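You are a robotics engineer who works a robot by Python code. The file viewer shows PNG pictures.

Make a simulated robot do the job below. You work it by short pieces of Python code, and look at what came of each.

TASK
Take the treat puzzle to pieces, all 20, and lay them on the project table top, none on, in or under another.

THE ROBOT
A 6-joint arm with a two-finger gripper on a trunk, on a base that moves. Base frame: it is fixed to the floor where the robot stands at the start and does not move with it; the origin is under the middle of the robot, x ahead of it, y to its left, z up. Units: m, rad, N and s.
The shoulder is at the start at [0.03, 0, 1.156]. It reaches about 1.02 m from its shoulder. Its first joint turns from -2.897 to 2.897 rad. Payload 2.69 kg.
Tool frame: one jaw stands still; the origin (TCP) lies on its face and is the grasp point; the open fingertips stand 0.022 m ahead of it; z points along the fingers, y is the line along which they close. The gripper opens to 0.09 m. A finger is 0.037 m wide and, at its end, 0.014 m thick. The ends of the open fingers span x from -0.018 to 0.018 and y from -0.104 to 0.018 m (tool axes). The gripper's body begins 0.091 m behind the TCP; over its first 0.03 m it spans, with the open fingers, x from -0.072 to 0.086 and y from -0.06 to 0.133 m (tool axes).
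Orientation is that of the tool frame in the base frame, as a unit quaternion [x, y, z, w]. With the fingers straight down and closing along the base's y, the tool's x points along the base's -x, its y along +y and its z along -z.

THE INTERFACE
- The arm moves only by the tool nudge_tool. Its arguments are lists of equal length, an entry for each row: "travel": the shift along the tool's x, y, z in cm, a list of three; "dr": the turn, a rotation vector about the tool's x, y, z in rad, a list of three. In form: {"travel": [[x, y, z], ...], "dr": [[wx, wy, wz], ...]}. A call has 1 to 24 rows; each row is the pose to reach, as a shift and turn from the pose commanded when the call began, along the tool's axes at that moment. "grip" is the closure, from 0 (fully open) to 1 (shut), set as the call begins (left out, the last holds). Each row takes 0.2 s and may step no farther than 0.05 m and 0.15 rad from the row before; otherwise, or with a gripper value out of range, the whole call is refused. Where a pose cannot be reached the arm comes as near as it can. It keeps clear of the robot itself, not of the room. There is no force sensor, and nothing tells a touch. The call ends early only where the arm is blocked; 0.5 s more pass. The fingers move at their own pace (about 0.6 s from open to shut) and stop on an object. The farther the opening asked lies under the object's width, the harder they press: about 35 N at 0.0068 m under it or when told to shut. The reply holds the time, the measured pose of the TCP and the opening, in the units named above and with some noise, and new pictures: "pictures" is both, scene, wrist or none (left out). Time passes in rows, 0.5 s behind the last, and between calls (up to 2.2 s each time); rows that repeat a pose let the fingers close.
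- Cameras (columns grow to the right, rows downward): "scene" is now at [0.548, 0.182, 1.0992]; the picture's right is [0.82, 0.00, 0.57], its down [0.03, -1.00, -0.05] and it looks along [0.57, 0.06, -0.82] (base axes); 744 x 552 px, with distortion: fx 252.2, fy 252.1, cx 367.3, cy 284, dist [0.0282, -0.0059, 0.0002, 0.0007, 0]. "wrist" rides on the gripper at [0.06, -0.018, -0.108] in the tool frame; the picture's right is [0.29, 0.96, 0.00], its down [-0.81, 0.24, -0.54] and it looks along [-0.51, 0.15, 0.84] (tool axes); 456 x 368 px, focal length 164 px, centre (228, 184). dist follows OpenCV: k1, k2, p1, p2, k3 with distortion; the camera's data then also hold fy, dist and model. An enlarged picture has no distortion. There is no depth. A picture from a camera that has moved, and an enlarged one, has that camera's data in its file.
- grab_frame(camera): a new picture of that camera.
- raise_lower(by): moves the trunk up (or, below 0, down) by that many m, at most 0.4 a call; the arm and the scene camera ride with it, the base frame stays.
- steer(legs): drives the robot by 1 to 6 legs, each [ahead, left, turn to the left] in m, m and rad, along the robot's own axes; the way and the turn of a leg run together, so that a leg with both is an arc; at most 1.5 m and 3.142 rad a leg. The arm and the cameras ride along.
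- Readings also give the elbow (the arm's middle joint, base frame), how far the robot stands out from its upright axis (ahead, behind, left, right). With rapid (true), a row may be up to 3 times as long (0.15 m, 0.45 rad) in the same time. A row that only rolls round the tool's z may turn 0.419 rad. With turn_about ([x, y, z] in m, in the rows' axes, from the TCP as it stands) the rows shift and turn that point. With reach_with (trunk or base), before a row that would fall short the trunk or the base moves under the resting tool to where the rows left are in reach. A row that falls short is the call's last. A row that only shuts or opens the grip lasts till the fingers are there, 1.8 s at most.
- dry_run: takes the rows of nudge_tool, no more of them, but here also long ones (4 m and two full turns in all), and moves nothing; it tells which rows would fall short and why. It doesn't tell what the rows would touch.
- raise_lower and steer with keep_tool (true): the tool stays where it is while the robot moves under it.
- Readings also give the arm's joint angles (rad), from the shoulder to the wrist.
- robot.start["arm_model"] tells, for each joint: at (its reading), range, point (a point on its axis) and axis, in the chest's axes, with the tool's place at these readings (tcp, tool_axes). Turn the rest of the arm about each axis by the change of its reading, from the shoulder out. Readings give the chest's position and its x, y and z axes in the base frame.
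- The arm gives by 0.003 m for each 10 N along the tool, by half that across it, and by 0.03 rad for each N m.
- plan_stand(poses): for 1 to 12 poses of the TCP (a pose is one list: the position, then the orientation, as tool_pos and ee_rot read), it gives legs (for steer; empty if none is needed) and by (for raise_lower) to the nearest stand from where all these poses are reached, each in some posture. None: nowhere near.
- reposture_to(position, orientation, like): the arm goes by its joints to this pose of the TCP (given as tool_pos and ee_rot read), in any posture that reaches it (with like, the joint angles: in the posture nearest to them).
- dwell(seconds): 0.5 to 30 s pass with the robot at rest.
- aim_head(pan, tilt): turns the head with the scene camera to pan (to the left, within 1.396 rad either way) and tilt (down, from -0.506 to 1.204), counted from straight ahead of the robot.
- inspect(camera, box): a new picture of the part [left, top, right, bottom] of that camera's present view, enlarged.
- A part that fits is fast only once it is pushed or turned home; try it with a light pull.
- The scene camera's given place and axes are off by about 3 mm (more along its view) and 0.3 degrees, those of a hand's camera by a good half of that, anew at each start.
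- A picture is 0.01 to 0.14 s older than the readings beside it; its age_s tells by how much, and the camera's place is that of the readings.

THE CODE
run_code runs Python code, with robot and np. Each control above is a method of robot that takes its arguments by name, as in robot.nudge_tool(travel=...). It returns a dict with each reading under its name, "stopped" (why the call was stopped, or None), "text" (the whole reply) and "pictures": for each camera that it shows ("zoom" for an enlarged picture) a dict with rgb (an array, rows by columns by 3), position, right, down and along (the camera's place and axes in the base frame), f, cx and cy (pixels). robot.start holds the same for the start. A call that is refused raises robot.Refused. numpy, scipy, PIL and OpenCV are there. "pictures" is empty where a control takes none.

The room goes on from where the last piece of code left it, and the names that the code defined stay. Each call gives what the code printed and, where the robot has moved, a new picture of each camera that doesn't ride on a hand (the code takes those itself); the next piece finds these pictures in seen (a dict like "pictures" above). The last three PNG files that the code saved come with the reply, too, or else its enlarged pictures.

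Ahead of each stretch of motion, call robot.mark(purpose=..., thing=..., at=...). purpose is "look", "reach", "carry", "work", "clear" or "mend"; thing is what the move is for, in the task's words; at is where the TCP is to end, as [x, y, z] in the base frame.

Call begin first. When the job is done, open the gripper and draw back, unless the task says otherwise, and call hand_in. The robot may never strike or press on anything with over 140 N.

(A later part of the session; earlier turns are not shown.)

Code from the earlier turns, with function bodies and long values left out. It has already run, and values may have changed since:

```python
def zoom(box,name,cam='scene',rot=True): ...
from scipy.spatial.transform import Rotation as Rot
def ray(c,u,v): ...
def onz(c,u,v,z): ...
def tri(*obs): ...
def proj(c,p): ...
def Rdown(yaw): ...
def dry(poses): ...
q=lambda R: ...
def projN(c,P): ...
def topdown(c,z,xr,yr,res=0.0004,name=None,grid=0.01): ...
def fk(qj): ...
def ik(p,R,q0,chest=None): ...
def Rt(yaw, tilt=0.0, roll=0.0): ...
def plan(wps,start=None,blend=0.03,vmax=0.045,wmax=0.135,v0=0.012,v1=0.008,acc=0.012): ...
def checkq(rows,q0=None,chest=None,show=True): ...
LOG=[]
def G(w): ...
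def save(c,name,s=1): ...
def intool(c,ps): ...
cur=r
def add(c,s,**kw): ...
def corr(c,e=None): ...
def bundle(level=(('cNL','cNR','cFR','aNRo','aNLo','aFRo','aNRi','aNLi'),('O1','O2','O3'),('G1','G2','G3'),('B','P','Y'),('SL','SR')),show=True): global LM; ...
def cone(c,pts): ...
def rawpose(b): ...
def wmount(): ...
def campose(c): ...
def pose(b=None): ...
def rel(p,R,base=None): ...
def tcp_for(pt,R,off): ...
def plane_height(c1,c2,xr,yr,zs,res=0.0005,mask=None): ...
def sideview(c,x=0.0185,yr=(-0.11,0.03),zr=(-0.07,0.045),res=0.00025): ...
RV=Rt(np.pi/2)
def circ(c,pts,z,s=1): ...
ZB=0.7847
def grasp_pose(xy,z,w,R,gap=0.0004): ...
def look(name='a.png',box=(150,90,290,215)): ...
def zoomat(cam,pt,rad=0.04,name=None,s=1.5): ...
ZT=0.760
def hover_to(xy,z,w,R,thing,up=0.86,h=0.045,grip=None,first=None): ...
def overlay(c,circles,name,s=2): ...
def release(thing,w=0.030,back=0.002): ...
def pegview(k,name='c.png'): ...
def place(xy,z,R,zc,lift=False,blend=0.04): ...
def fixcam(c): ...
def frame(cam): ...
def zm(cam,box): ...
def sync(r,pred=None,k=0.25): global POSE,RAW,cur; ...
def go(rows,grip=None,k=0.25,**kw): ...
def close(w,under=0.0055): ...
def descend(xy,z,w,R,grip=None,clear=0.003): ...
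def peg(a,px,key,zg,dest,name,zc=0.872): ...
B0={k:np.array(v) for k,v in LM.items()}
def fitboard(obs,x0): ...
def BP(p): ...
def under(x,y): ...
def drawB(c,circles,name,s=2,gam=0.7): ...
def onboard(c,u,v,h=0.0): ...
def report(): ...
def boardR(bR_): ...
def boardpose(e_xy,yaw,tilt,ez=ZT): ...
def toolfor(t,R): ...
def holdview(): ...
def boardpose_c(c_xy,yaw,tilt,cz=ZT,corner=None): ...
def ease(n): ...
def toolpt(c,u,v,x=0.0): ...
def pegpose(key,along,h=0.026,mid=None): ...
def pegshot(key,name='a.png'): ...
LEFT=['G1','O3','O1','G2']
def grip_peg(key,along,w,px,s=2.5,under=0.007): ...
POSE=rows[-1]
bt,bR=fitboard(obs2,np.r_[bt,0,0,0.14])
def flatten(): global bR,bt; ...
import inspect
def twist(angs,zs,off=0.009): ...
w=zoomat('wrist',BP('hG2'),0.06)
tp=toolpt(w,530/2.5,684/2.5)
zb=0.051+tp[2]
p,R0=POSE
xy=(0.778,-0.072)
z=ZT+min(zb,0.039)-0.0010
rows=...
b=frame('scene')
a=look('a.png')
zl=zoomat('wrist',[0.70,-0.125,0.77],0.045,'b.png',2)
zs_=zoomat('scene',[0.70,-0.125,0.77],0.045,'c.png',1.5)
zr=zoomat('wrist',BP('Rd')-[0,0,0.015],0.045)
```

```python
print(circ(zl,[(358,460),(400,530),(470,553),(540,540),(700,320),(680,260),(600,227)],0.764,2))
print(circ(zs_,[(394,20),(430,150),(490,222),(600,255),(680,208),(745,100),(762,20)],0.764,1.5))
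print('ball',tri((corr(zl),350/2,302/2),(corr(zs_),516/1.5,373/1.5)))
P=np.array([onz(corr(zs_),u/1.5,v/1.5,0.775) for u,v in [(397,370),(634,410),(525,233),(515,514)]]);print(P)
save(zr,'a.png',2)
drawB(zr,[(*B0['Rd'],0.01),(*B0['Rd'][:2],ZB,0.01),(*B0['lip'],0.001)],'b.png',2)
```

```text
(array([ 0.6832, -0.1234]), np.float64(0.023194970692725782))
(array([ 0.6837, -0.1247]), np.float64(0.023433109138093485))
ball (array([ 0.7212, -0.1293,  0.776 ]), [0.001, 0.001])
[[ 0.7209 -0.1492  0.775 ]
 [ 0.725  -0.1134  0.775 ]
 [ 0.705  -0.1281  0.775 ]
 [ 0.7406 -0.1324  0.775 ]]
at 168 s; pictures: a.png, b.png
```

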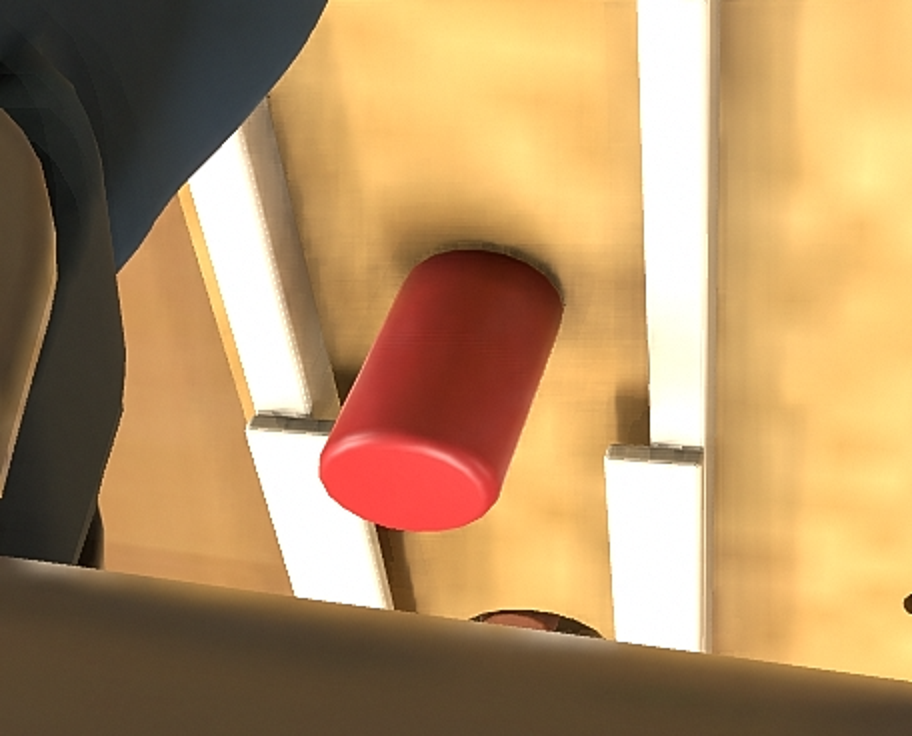

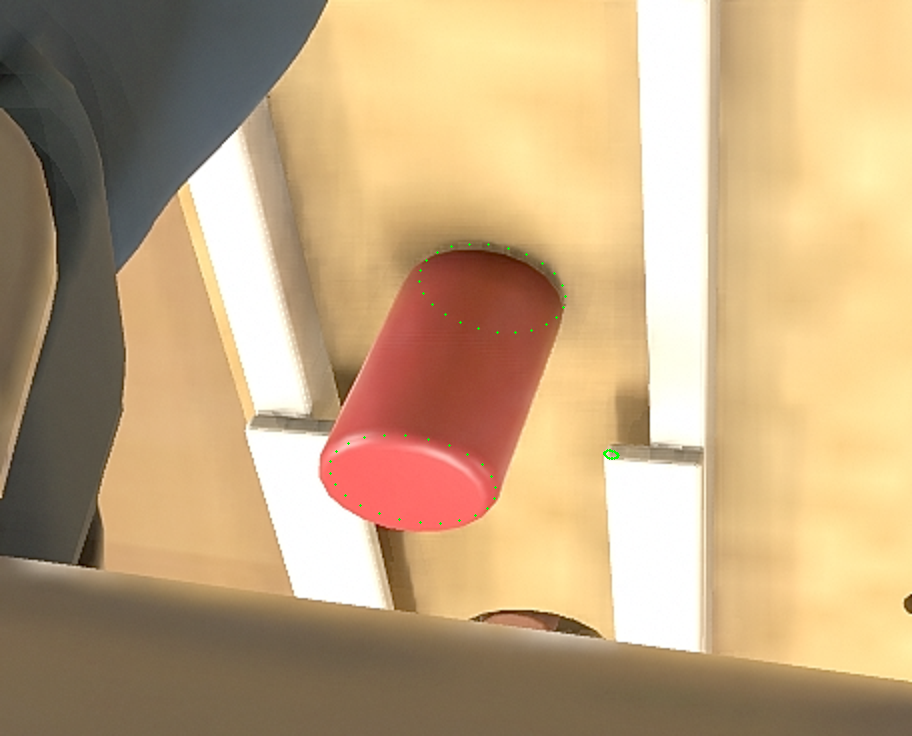

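```python
for l in LOG[:40]:
    print(l['time_s'],np.round(l['tool_pos'],4),l['grip_width'])
R=bR@Rt(np.pi/2);top=onboard(zr,410/2,481/2,B0['Rd'][2]-ZB);print(top)
tg=BP([0.8473,0.1282,0.8098])+R[:,1]*0.0105
p,R0=POSE;hov=tg+R[:,1]*0.003+[0,0,0.034]
rows=plan([(np.r_[p[:2],0.862],R0),(np.r_[hov[:2],0.858],R),(hov,R)],blend=[0.025,0.015],v0=0.01,v1=0.008)
checkq(rows)
for r_ in rows: print(r_[0])
robot.mark(purpose='reach',thing='red stop peg of the treat puzzle',at=tg.tolist())
go(rows,grip=G(0.032))
w=zoomat('wrist',BP(B0['Rd']-[0,0,0.015]),0.05)
drawB(w,[(*B0['Rd'],0.01),(*B0['Rd'][:2],ZB,0.01),(*B0['lip'],0.001)],'a.png',2.5,0.9)
a=frame('wrist');save(a,'b.png',2)
```

```text
4.2 [0.7434 0.0346 0.9336] 0.0549
6.9 [0.7592 0.0799 0.8899] 0.0549
7.9 [0.7595 0.0786 0.8894] 0.0299
9.3 [0.7594 0.0791 0.9495] 0.0299
12.3 [ 0.7266 -0.1353  0.8289] 0.0299
13.5 [ 0.7249 -0.1341  0.7868] 0.0299
14.2 [ 0.7246 -0.134   0.7868] 0.0404
17.3 [0.6974 0.0848 0.8586] 0.0404
18.4 [0.7005 0.0866 0.8106] 0.0305
18.9 [0.7006 0.0868 0.8107] 0.0148
19.6 [0.6982 0.0872 0.8203] 0.0148
21.8 [ 0.7014 -0.0187  0.8246] 0.0148
23.1 [ 0.6952 -0.0361  0.7917] 0.0148
24.2 [ 0.6949 -0.0362  0.7906] 0.0295
27.2 [0.6926 0.1487 0.8565] 0.0295
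28.5 [0.7002 0.1484 0.8134] 0.0295
29.0 [0.7009 0.149  0.8114] 0.0148
30.5 [0.7001 0.1483 0.8986] 0.0145
33.0 [0.8738 0.4377 0.9004] 0.0145
34.7 [0.8729 0.435  0.791 ] 0.0145
35.6 [0.8709 0.4354 0.7902] 0.0297
38.9 [0.6947 0.2126 0.8553] 0.0297
40.0 [0.6993 0.2087 0.8122] 0.0297
40.8 [0.6999 0.211  0.8124] 0.0143
45.0 [0.8752 0.4867 0.7901] 0.0143
46.1 [0.873  0.4874 0.7907] 0.0297
49.5 [0.7606 0.1705 0.8713] 0.0355
50.8 [0.7645 0.168  0.8222] 0.0355
51.3 [0.7639 0.1689 0.8208] 0.0232
52.3 [0.7643 0.1683 0.8275] 0.0232
53.8 [0.7653 0.1686 0.916 ] 0.0232
56.4 [ 0.8059 -0.0715  0.8086] 0.0232
57.4 [ 0.8038 -0.0712  0.8084] 0.0312
58.1 [ 0.8029 -0.0716  0.8154] 0.0312
61.4 [0.7451 0.2736 0.8642] 0.0312
62.7 [0.747  0.2725 0.8104] 0.0312
63.1 [0.749  0.2715 0.8097] 0.0163
64.0 [0.7499 0.2753 0.8147] 0.0163
65.1 [0.749  0.276  0.8656] 0.0163
69.3 [ 0.5991 -0.195   0.7975] 0.0163
[0.8473 0.1283 0.8117]
n 7 max step 0.064 
 min [ 0.3627  1.0038  0.      1.2433 -0.0044  0.7366 -2.1253  0.    ] 
 max [ 0.5615  1.1286  0.      1.3833 -0.0027  0.8042 -2.049   0.    ] 
 end [ 0.3627  1.0248  0.      1.3786 -0.0027  0.7366 -2.049   0.    ]
[ 0.7746 -0.0717  0.8135]
[ 0.7747 -0.0716  0.8403]
[ 0.7818 -0.0466  0.8612]
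[ 0.7939 -0.0047  0.8599]
[0.8039 0.0301 0.8588]
[0.8106 0.0536 0.856 ]
[0.8115 0.0566 0.8438]
t 169.8 n 7 pos [0.8131 0.0579 0.8443] err mm [1.6 1.2 0.5] rot [ 0.001  0.001 -0.005] w 0.0325 stopped None
at 170 s; pictures: scene, a.png, b.png
```

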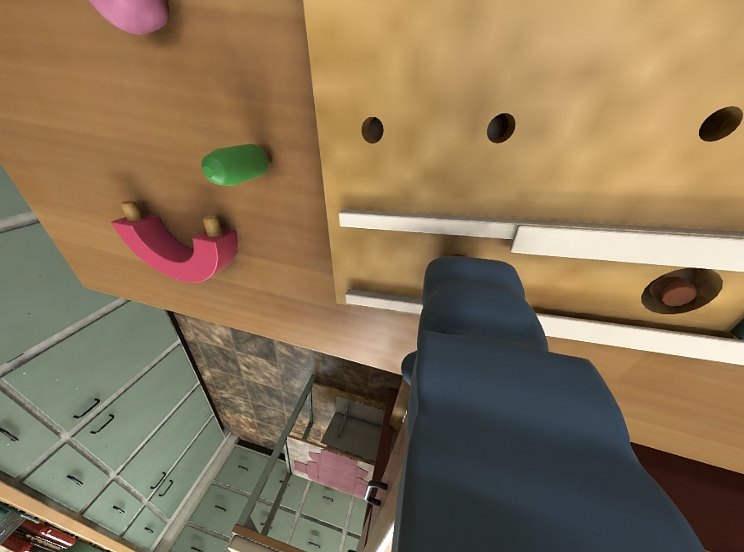

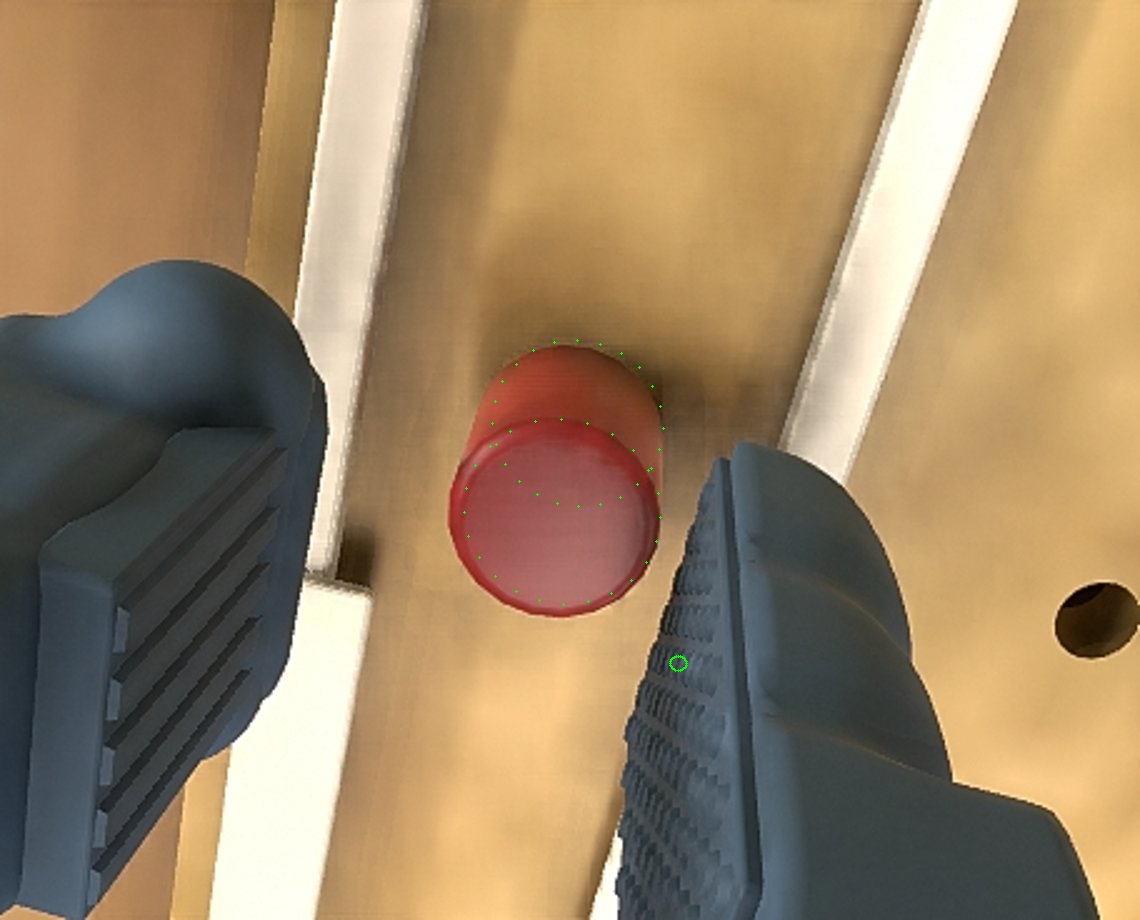

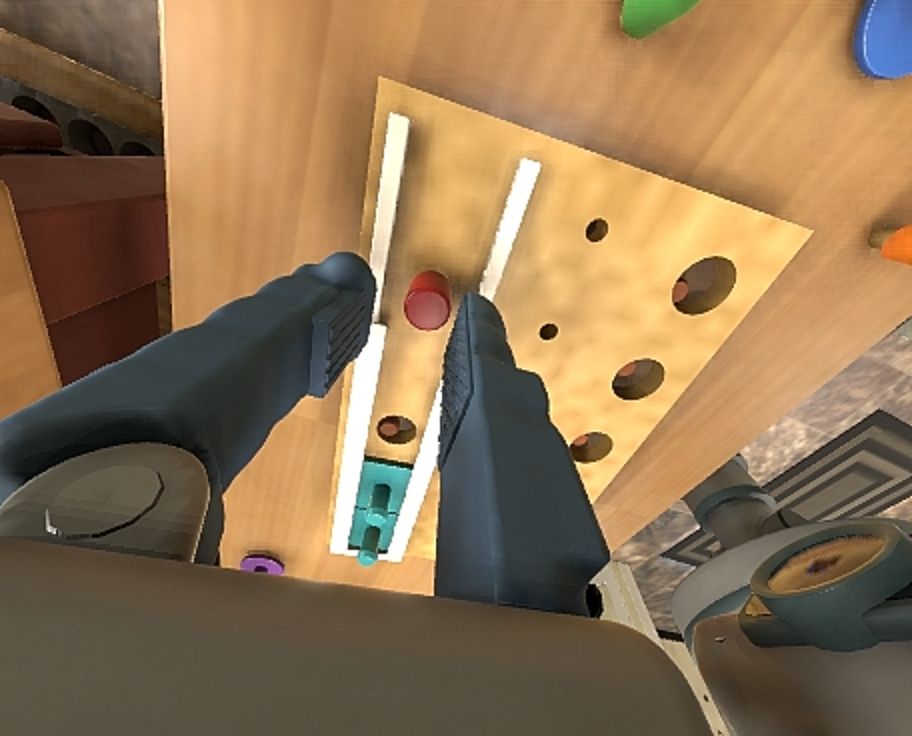

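```python
top=onboard(w,555/2.5,515/2.5,B0['Rd'][2]-ZB);print(top)
R=bR@Rt(np.pi/2);tg=BP([top[0],top[1]-0.001,0.8095])+R[:,1]*0.0108
go(plan([(tg+R[:,1]*0.002-R[:,2]*0.010,R),(tg,R)],blend=0.005,v1=0.004,acc=0.008),k=0.1)
go([POSE]*2,grip=G(0.021-0.007),k=0.1)
a0=look('c.png')
robot.mark(purpose='work',thing='red stop peg of the treat puzzle',at=(POSE[0]+[0,0,0.018]).tolist())
rows=twist([0.0,0.03,0.09,0.16,0.23,0.30,0.36,0.41,0.44],[0.002,0.004,0.006,0.008,0.010,0.012,0.0145,0.017,0.019],off=0.0105);checkq(rows)
go(rows,k=0.1)
w=zoomat('wrist',BP([0.847,0.128,ZB]),0.07);drawB(w,[(*B0[k],0.004) for k in('hA1','hole','hA2')]+[(*B0['cFR'],0.001),(*B0['Rd'][:2],ZB,0.01)],'a.png',2.5,0.85)
b=frame('scene');save(b,'b.png',1.5)
```

```text
[0.8476 0.1282 0.8117]
t 170.9 n 3 pos [0.8131 0.0546 0.8123] err mm [-1.5 -1.4  2.8] rot [-0.001  0.     0.001] w 0.0325 stopped None
t 171.7 n 2 pos [0.8124 0.0549 0.8121] err mm [-2.1 -0.9  2.3] rot [0.002 0.005 0.   ] w 0.0201 stopped None
n 9 max step 0.071 
 min [ 0.3634  1.0679  0.      1.3375 -0.0022  0.7094 -2.4955  0.    ] 
 max [ 0.3686  1.0931  0.      1.3402 -0.0019  0.7363 -2.0504  0.    ] 
 end [ 0.3686  1.0679  0.      1.3376 -0.0022  0.7363 -2.4955  0.    ]
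t 173.9 n 9 pos [0.8124 0.0515 0.8291] err mm [-3.4  0.1  0.1] rot [ 0.002 -0.002  0.001] w 0.0201 stopped None
at 174 s; pictures: scene, c.png, a.png, b.png
```

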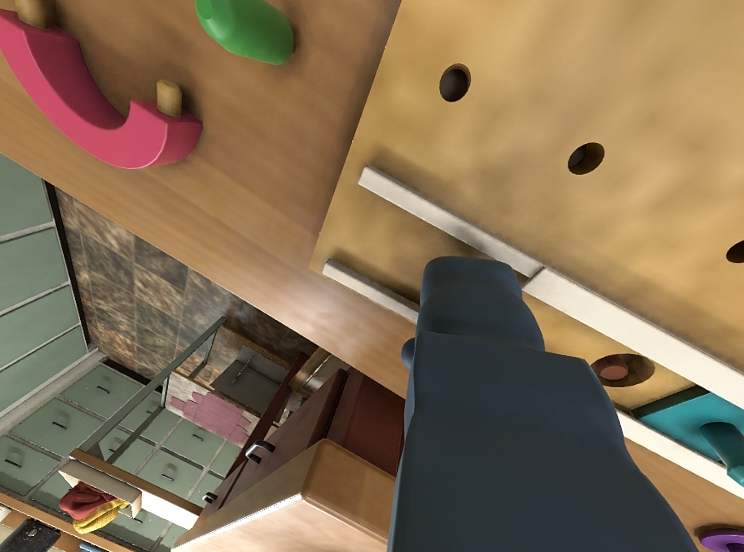

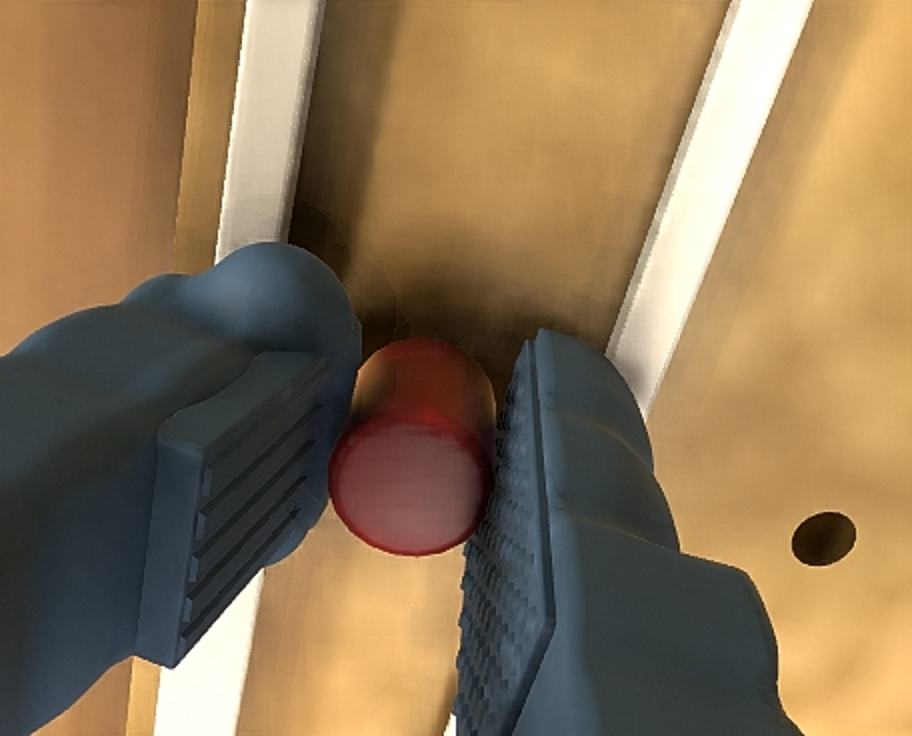

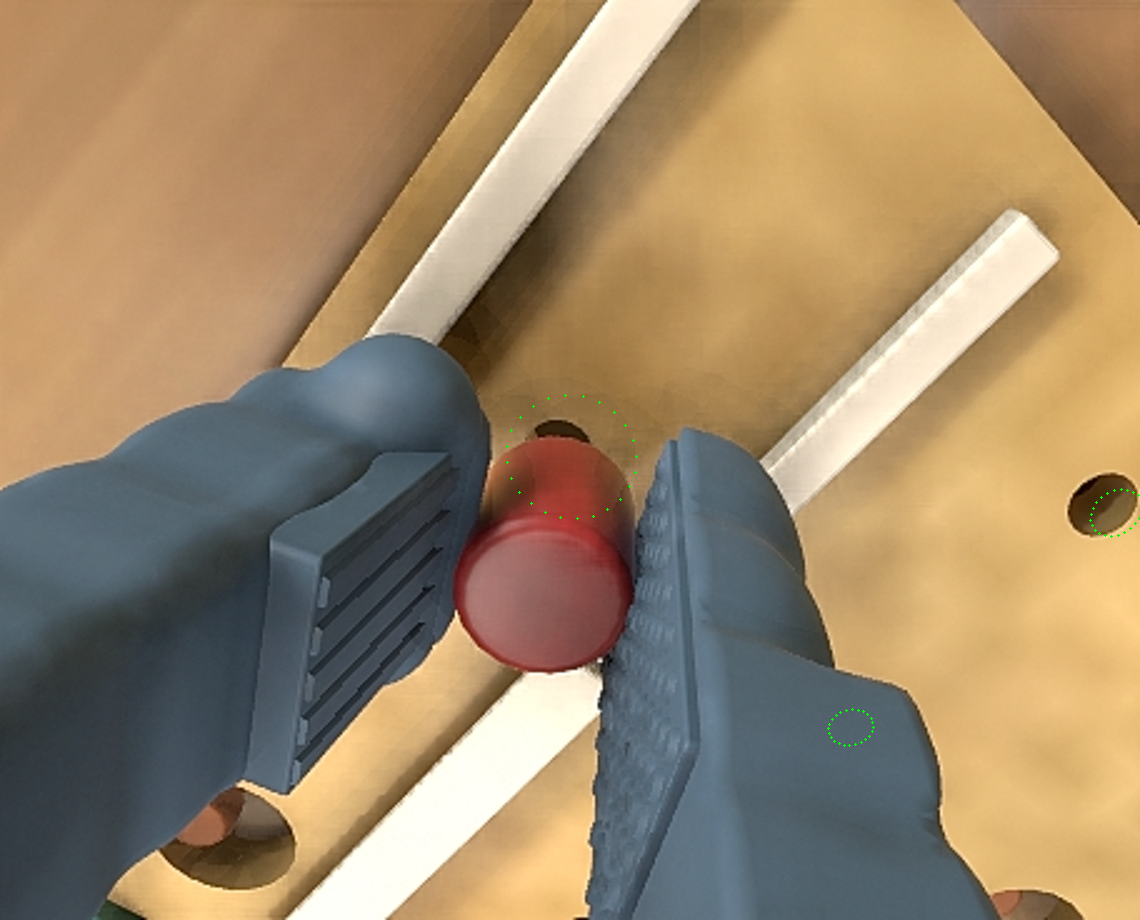

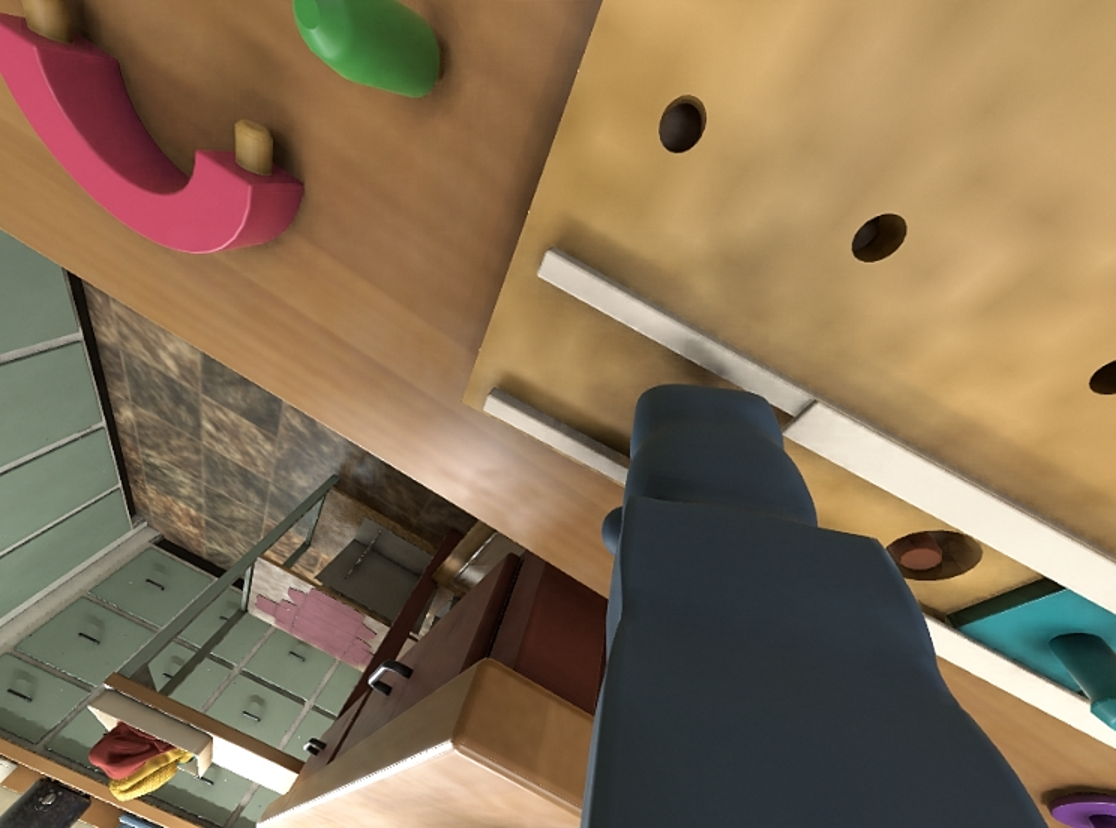

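```python
tp=toolpt(w,543/2.5,594/2.5);print('top in tool',tp)
zb=0.040+tp[2];print('bottom below TCP',zb)
assert 0.036<zb<0.044
p,R0=POSE;xy=(0.842,-0.066);z=ZT+zb-0.0012
robot.mark(purpose='carry',thing='red stop peg of the treat puzzle',at=[*xy,z])
rows=plan([(np.r_[p[:2],0.846],R0),([*xy,0.846],RV),([*xy,z+0.012],RV),([*xy,z],RV,0.007)],blend=[0.012,0.025,0.005],v0=0.01,v1=0.003)
checkq(rows)
for r_ in rows: print(r_[0])
go(rows)
look('a.png');a=frame('wrist');save(a,'c.png',2)
```

```text
top in tool [ 0.     -0.0121 -0.0009]
bottom below TCP 0.039096932891170826
n 9 max step 0.102 
 min [ 0.3713  1.0425  0.      0.8908 -0.0015  0.7546 -2.4877  0.    ] 
 max [ 0.5064  1.3074  0.      1.3433 -0.0009  0.9685 -2.0742  0.    ] 
 end [ 0.5064  1.3074  0.      0.8908 -0.0009  0.9418 -2.0742  0.    ]
[0.816  0.0491 0.8434]
[0.8197 0.0327 0.846 ]
[0.825  0.0093 0.846 ]
[ 0.8311 -0.0178  0.846 ]
[ 0.8371 -0.0442  0.8459]
[ 0.8416 -0.0644  0.8361]
[ 0.842  -0.066   0.8147]
[ 0.842  -0.066   0.8039]
[ 0.842  -0.066   0.7979]
t 176.0 n 9 pos [ 0.8409 -0.065   0.8005] err mm [-1.1  1.   2.6] rot [-0.002 -0.007 -0.001] w 0.0201 stopped None
at 176 s; pictures: scene, a.png, c.png
```

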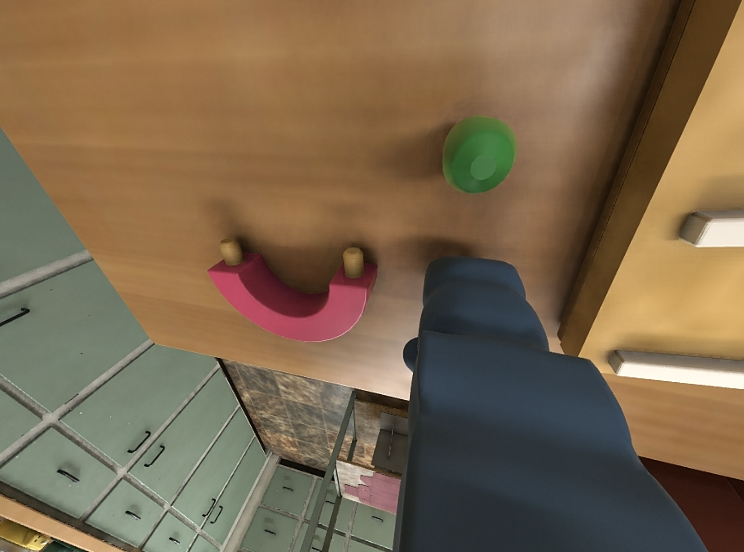

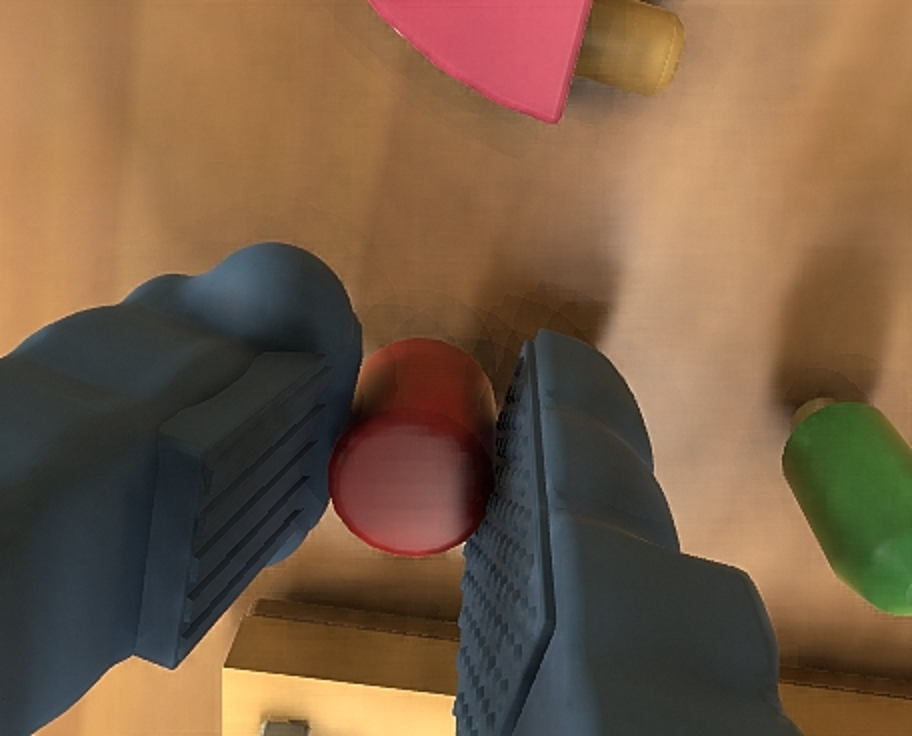

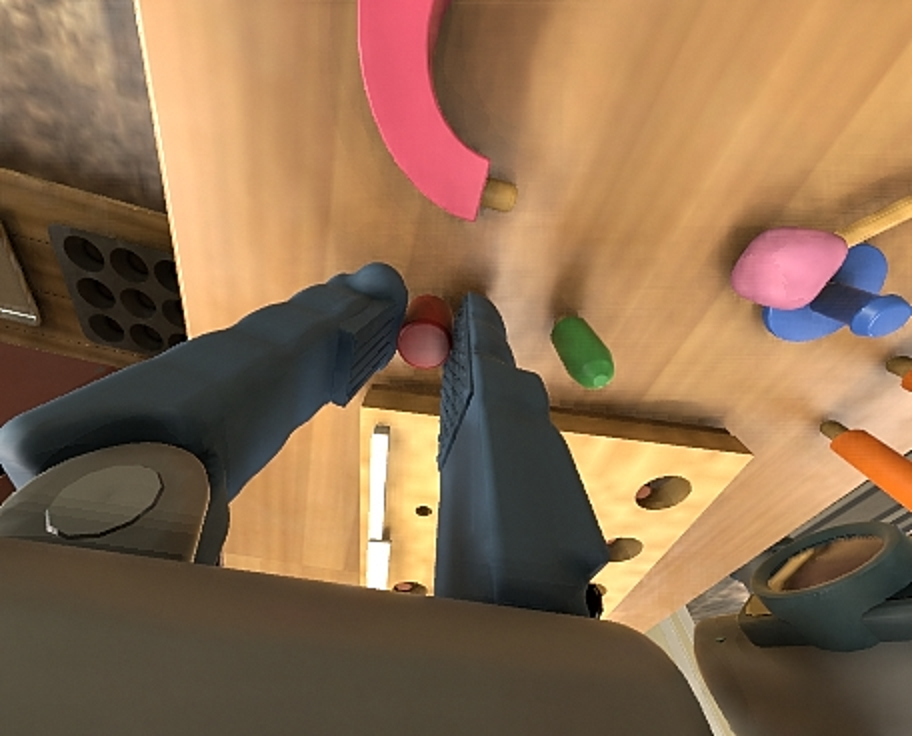

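```python
release('red stop peg of the treat puzzle',w=0.032,back=0.0035)
a=look('a.png')
print(onz(corr(zl),650/2,462/2,0.7932))
for z_ in (0.766,0.768):
    print(circ(zl,[(358,460),(400,530),(470,553),(540,540),(700,320),(680,260),(600,227)],z_,2),circ(zs_,[(394,20),(430,150),(490,222),(600,255),(680,208),(745,100),(762,20)],z_,1.5))
print('stick',onz(corr(zl),500/2,220/2,0.773),onz(corr(zl),860/2,5/2,0.771),onz(corr(zs_),430/1.5,280/1.5,0.773),onz(corr(zs_),190/1.5,0,0.771))
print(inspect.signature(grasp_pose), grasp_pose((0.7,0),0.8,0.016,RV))
```

```text
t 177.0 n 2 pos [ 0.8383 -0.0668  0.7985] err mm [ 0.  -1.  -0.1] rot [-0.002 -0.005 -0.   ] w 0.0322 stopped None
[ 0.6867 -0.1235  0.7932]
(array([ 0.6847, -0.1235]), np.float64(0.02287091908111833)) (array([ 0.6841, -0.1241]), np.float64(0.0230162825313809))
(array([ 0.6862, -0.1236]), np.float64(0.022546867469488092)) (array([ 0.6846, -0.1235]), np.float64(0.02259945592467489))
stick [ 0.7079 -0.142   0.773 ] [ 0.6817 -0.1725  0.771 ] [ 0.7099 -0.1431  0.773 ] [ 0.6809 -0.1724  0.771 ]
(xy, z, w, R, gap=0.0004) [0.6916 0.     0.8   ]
at 177 s; pictures: scene, a.png
```

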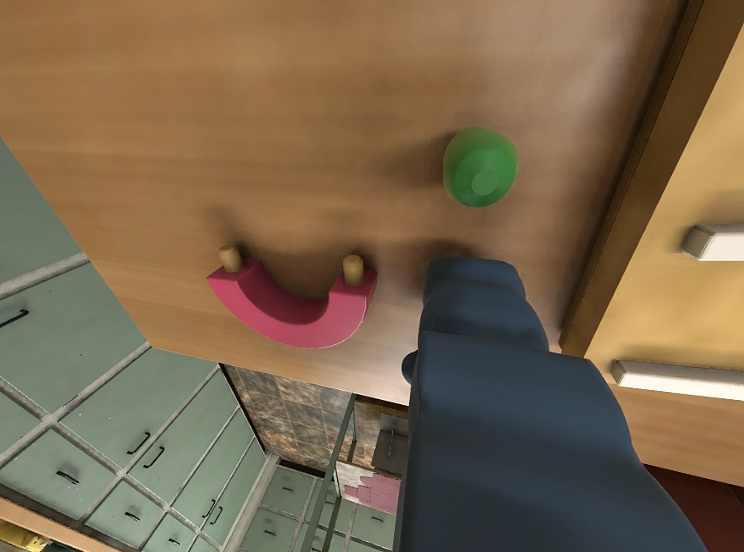

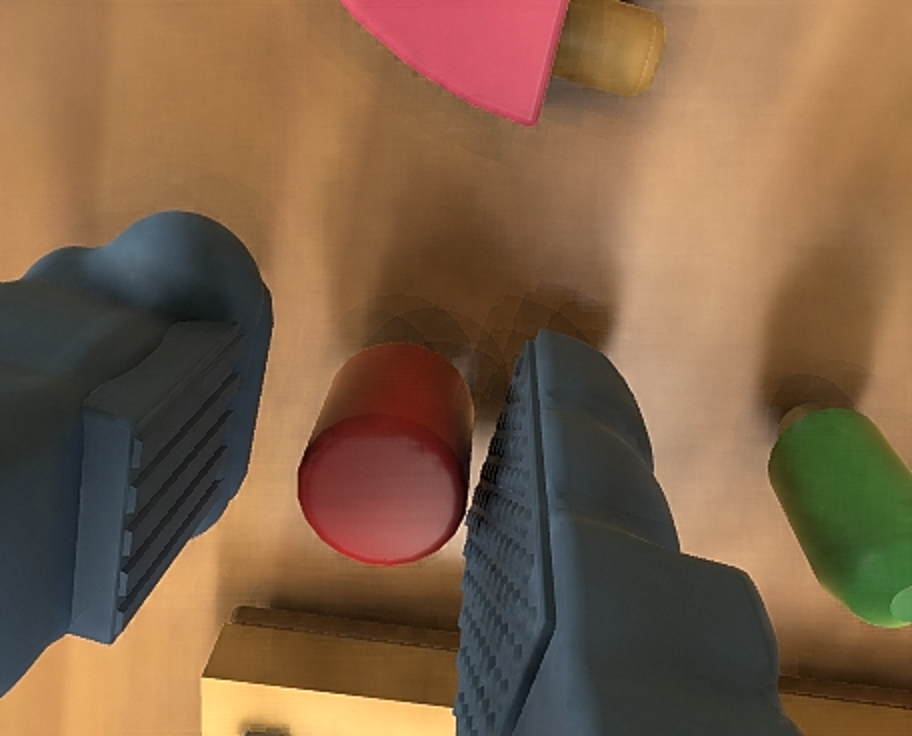

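```python
m=robot.start['arm_model'];print(m)
print(cur['text'][:1500])
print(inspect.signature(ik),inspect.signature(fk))
```

```text
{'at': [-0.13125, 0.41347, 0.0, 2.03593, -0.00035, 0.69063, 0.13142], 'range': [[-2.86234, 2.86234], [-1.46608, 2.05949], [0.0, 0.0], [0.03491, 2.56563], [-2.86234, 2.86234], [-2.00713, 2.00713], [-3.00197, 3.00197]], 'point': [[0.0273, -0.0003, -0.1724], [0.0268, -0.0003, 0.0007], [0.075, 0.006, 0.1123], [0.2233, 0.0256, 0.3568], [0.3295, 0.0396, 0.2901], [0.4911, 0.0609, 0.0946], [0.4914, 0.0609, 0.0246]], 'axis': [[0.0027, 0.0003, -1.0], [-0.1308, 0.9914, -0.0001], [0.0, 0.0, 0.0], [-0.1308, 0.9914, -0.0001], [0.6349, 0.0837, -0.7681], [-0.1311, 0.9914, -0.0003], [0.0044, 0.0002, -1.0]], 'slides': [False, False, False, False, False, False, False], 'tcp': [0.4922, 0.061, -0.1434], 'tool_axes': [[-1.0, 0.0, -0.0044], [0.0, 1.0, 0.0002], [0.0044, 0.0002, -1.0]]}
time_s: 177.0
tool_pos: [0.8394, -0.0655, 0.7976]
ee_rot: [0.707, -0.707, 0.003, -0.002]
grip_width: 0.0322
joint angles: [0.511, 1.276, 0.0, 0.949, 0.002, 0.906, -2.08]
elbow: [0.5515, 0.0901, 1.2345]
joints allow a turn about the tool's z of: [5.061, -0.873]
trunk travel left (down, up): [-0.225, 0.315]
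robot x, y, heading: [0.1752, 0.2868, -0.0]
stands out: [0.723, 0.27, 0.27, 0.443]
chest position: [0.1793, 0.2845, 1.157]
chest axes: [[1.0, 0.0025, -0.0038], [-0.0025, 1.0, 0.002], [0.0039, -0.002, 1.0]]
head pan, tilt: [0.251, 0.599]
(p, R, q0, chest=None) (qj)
at 177 s; pictures: none, as the robot has not moved
```

```python
R=Rt(-0.70);lid=np.array([0.6855,-0.1236])
tg=grasp_pose(lid,0.7915,0.016,R)+R[:,0]*0.005
p,R0=POSE;hov=tg+R[:,1]*0.003+[0,0,0.040]
rows=plan([(np.r_[p[:2],0.845],R0),(np.r_[p[:2]+[-0.02,0],0.868],Rt(1.25)),(np.r_[hov[:2],0.868],Rt(-0.62)),(hov,R)],blend=[0.012,0.012,0.012],v0=0.01,v1=0.008,wmax=0.147)
checkq(rows)
for r_ in rows: print(r_[0],round(np.arctan2(-r_[1][0,1],r_[1][1,1]),2))
print(max(Rot.from_matrix(a[1]@b[1].T).magnitude() for a,b in zip(rows[1:],rows)))
```

```text
n 19 max step 0.139 
 min [ 0.5088  0.9471  0.      0.9523 -0.0016  0.6592 -2.0762  0.    ] 
 max [ 0.6893  1.257   0.      1.4872 -0.0009  0.9485  0.0143  0.    ] 
 end [ 0.6893  1.004   0.      1.4762 -0.0016  0.6592  0.0143  0.    ]
[ 0.8382 -0.066   0.8144] 1.57
[ 0.8371 -0.066   0.8417] 1.55
[ 0.829  -0.066   0.8556] 1.42
[ 0.8198 -0.0666  0.8644] 1.28
[ 0.81   -0.069   0.8678] 1.13
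[ 0.7999 -0.0725  0.868 ] 0.98
[ 0.7898 -0.076   0.868 ] 0.84
[ 0.7797 -0.0796  0.868 ] 0.69
[ 0.7696 -0.0832  0.868 ] 0.55
[ 0.7596 -0.0867  0.868 ] 0.4
[ 0.7495 -0.0903  0.868 ] 0.25
[ 0.7394 -0.0939  0.868 ] 0.11
[ 0.7293 -0.0974  0.868 ] -0.04
[ 0.7192 -0.101   0.868 ] -0.18
[ 0.7091 -0.1046  0.868 ] -0.33
[ 0.699  -0.1081  0.868 ] -0.48
[ 0.6911 -0.1109  0.8641] -0.6
[ 0.689  -0.1117  0.8454] -0.67
[ 0.689  -0.1117  0.8315] -0.7
0.14604452134486876
at 177 s; pictures: none, as the robot has not moved
```

```python
robot.mark(purpose='mend',thing='blue lid of the treat puzzle (its rim lies under the ball)',at=tg.tolist())
go(rows,grip=G(0.027))
w=zoomat('wrist',[0.69,-0.13,0.78],0.055);overlay(w,[(*lid,0.7932,0.007),(*lid,0.767,0.0227)],'a.png',2.5)
a=frame('wrist');save(a,'b.png',2)
zc=zoomat('wrist',[0.675,-0.18,0.77],0.025,'c.png',2)
```

```text
t 181.3 n 19 pos [ 0.6899 -0.1121  0.8307] err mm [ 0.9 -0.4 -0.8] rot [0.003 0.003 0.002] w 0.0269 stopped None
centre px 595 452
centre px 609 369
at 181 s; pictures: scene, a.png, b.png, c.png
```

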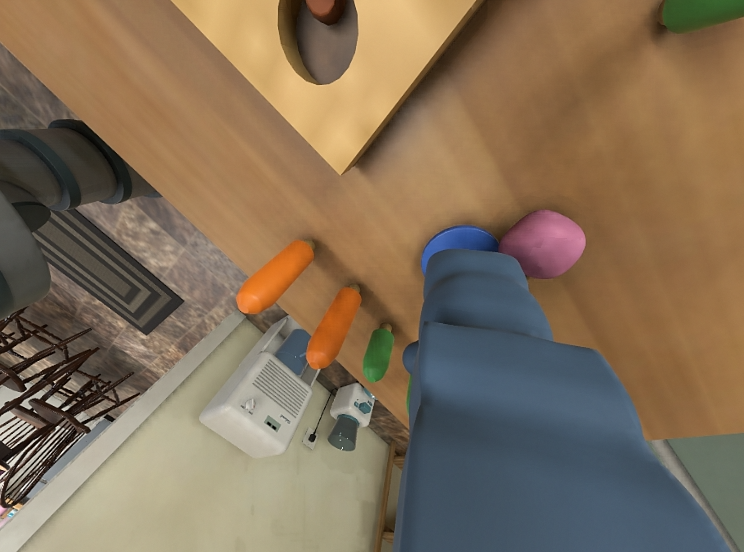

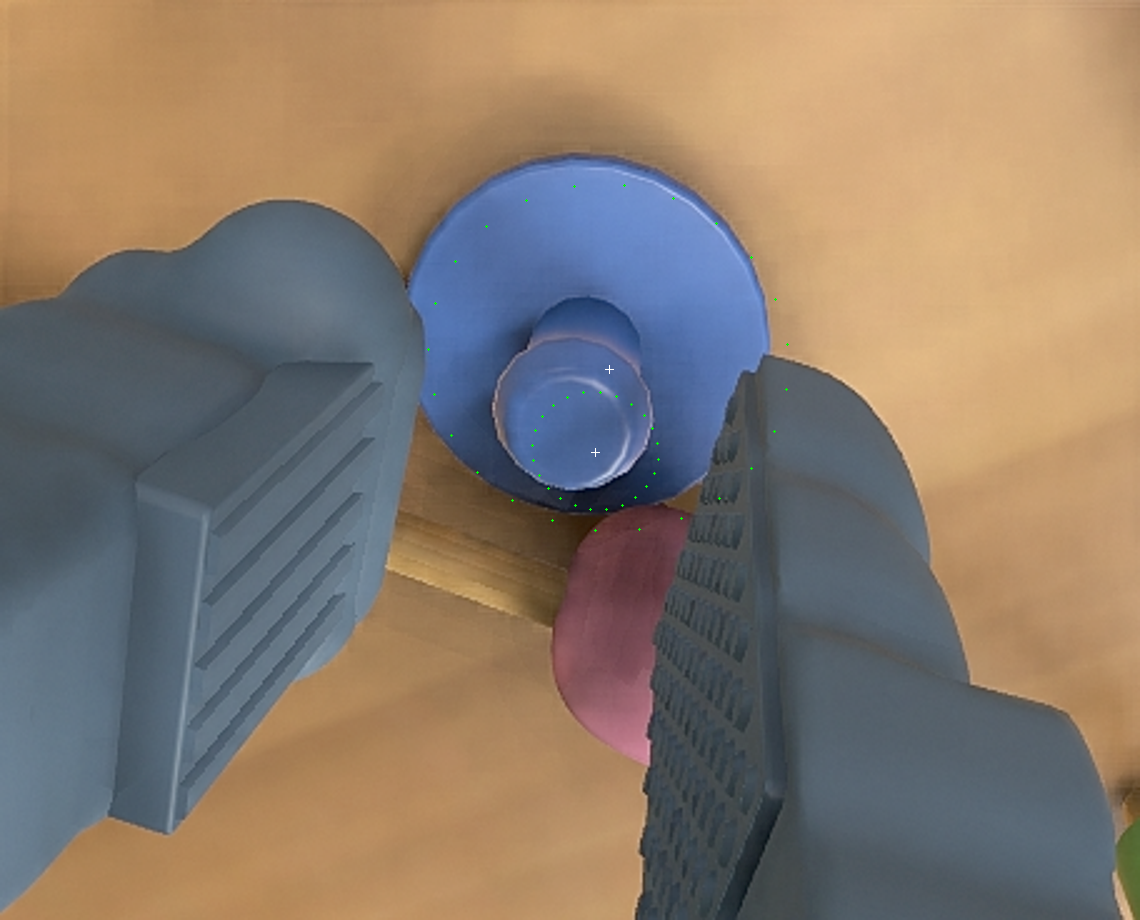

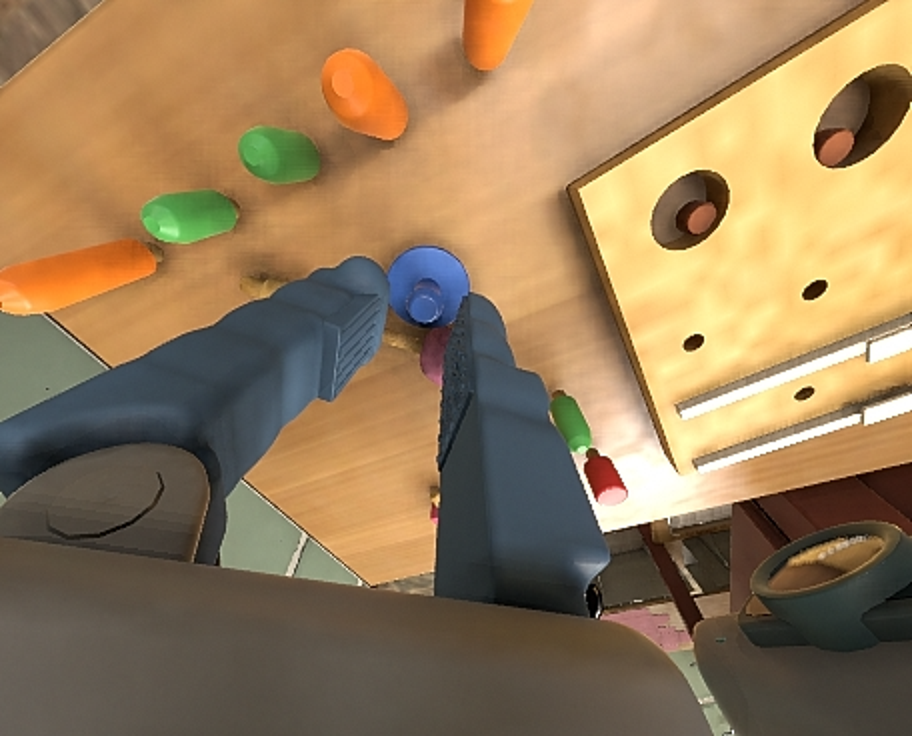

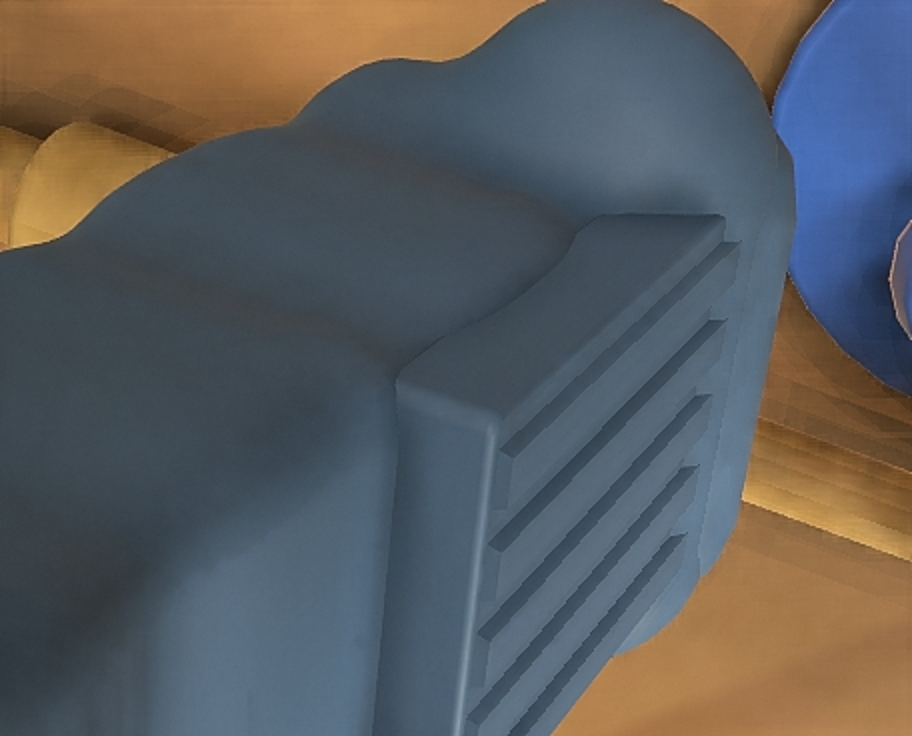

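```python
c=onz(corr(w),571/2.5,428/2.5,0.7932);print(c)
tg=grasp_pose(c[:2],0.7915,0.0165,R)+R[:,0]*0.004
go(plan([(tg+R[:,1]*0.002-R[:,2]*0.010,R),(tg,R)],blend=0.005,v1=0.004,acc=0.008),k=0.1)
go([POSE]*2,grip=G(0.0165-0.0055),k=0.1)
look('a.png')
p,R0=POSE;xy=np.array([0.622,0.704])
robot.mark(purpose='carry',thing='blue lid of the treat puzzle',at=[*xy,0.791])
go(plan([(p+R0[:,0]*0.007+[0,0,0.002],R0,0.006),(p+R0[:,0]*0.008+[0,0,0.03],R0)],blend=0.004,v0=0.004,v1=0.012))
look('b.png');a=frame('wrist');save(a,'c.png',2)
```

```text
[ 0.6819 -0.1248  0.7932]
t 182.4 n 4 pos [ 0.6855 -0.1181  0.7914] err mm [ 1.1 -2.5 -0.1] rot [0.    0.002 0.003] w 0.0269 stopped None
t 183.2 n 2 pos [ 0.6842 -0.1182  0.7909] err mm [-0.4 -2.4 -0.5] rot [-0.002 -0.002  0.004] w 0.0149 stopped None
t 184.4 n 3 pos [ 0.6779 -0.1126  0.8224] err mm [-0.5 -1.6  1. ] rot [-0.002 -0.003  0.003] w 0.0149 stopped None
at 184 s; pictures: scene, a.png, b.png, c.png
```

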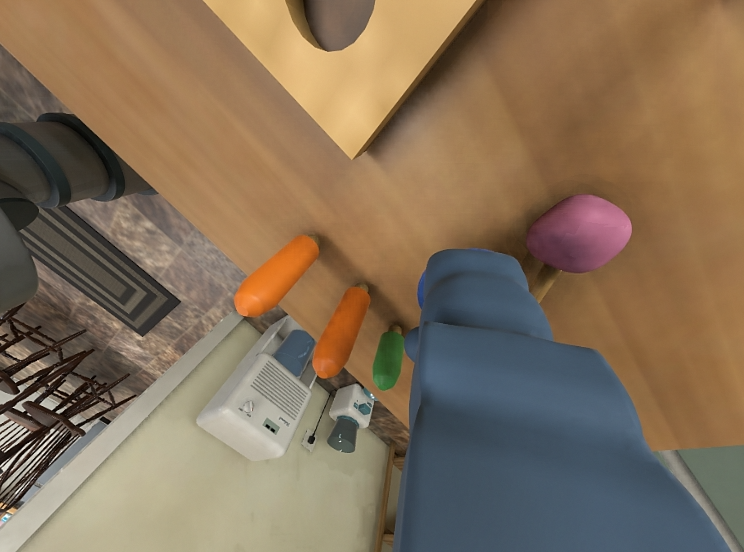

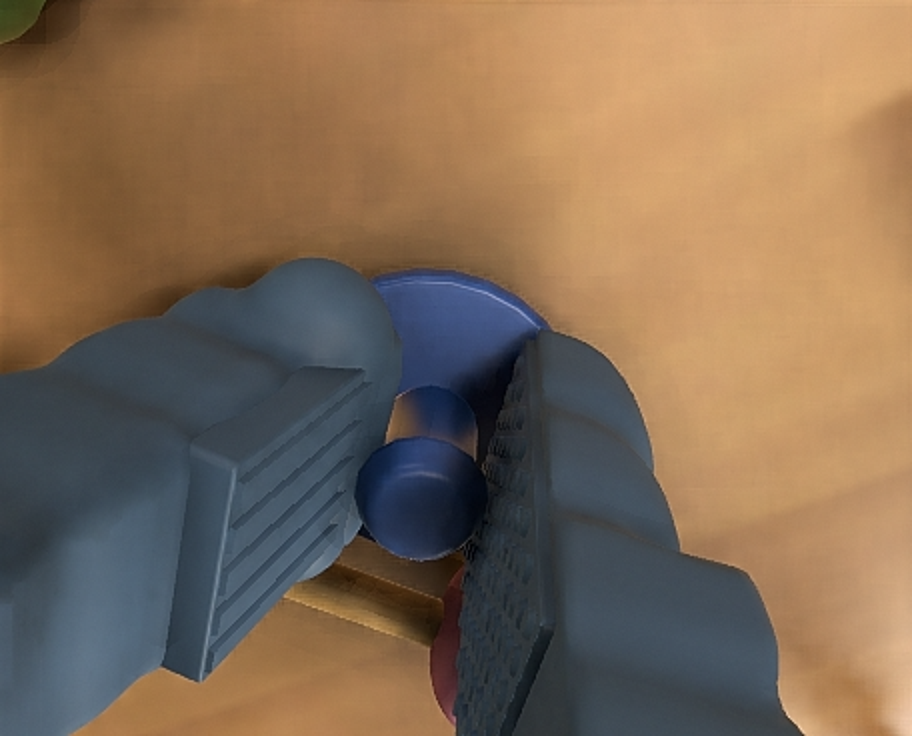

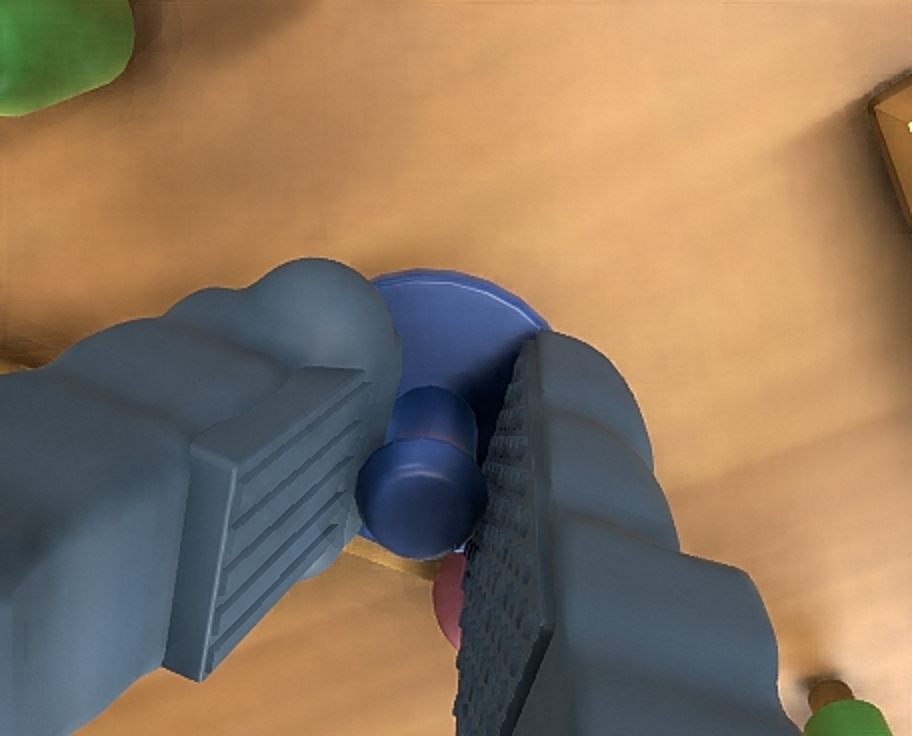

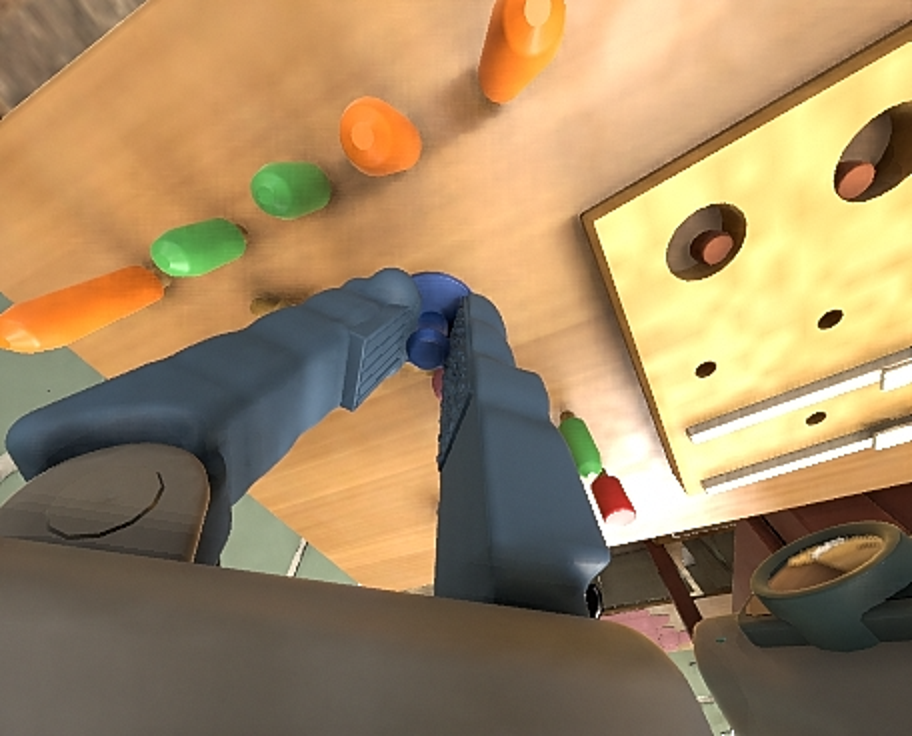

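```python
p,R0=POSE
rows=plan([(np.r_[p[:2]+[0.003,0.005],0.872],R0),([*xy,0.862],RV),([*xy,0.835],RV)],blend=[0.03,0.025],v0=0.018,v1=0.012,vmax=0.048)
checkq(rows);print([r_[0].round(3).tolist() for r_ in rows[:4]])
go(rows)
a=frame('wrist');save(a,'a.png',2);b=frame('scene');save(b,'b.png',1.5)
```

```text
n 21 max step 0.112 
 min [-0.7844  0.6867  0.      1.5142 -0.0077  0.3328 -0.7811  0.    ] 
 max [ 0.6934  0.9669  0.      2.1215 -0.0025  0.6675  0.0096  0.    ] 
 end [-0.7844  0.9468  0.      1.6081 -0.0035  0.5884 -0.7811  0.    ]
[[0.68, -0.109, 0.844], [0.68, -0.091, 0.87], [0.677, -0.047, 0.871], [0.674, -0.001, 0.871]]
t 189.5 n 21 pos [0.6215 0.7044 0.8331] err mm [-0.5  0.4 -1.9] rot [ 0.002  0.002 -0.001] w 0.0149 stopped None
at 190 s; pictures: scene, a.png, b.png
```

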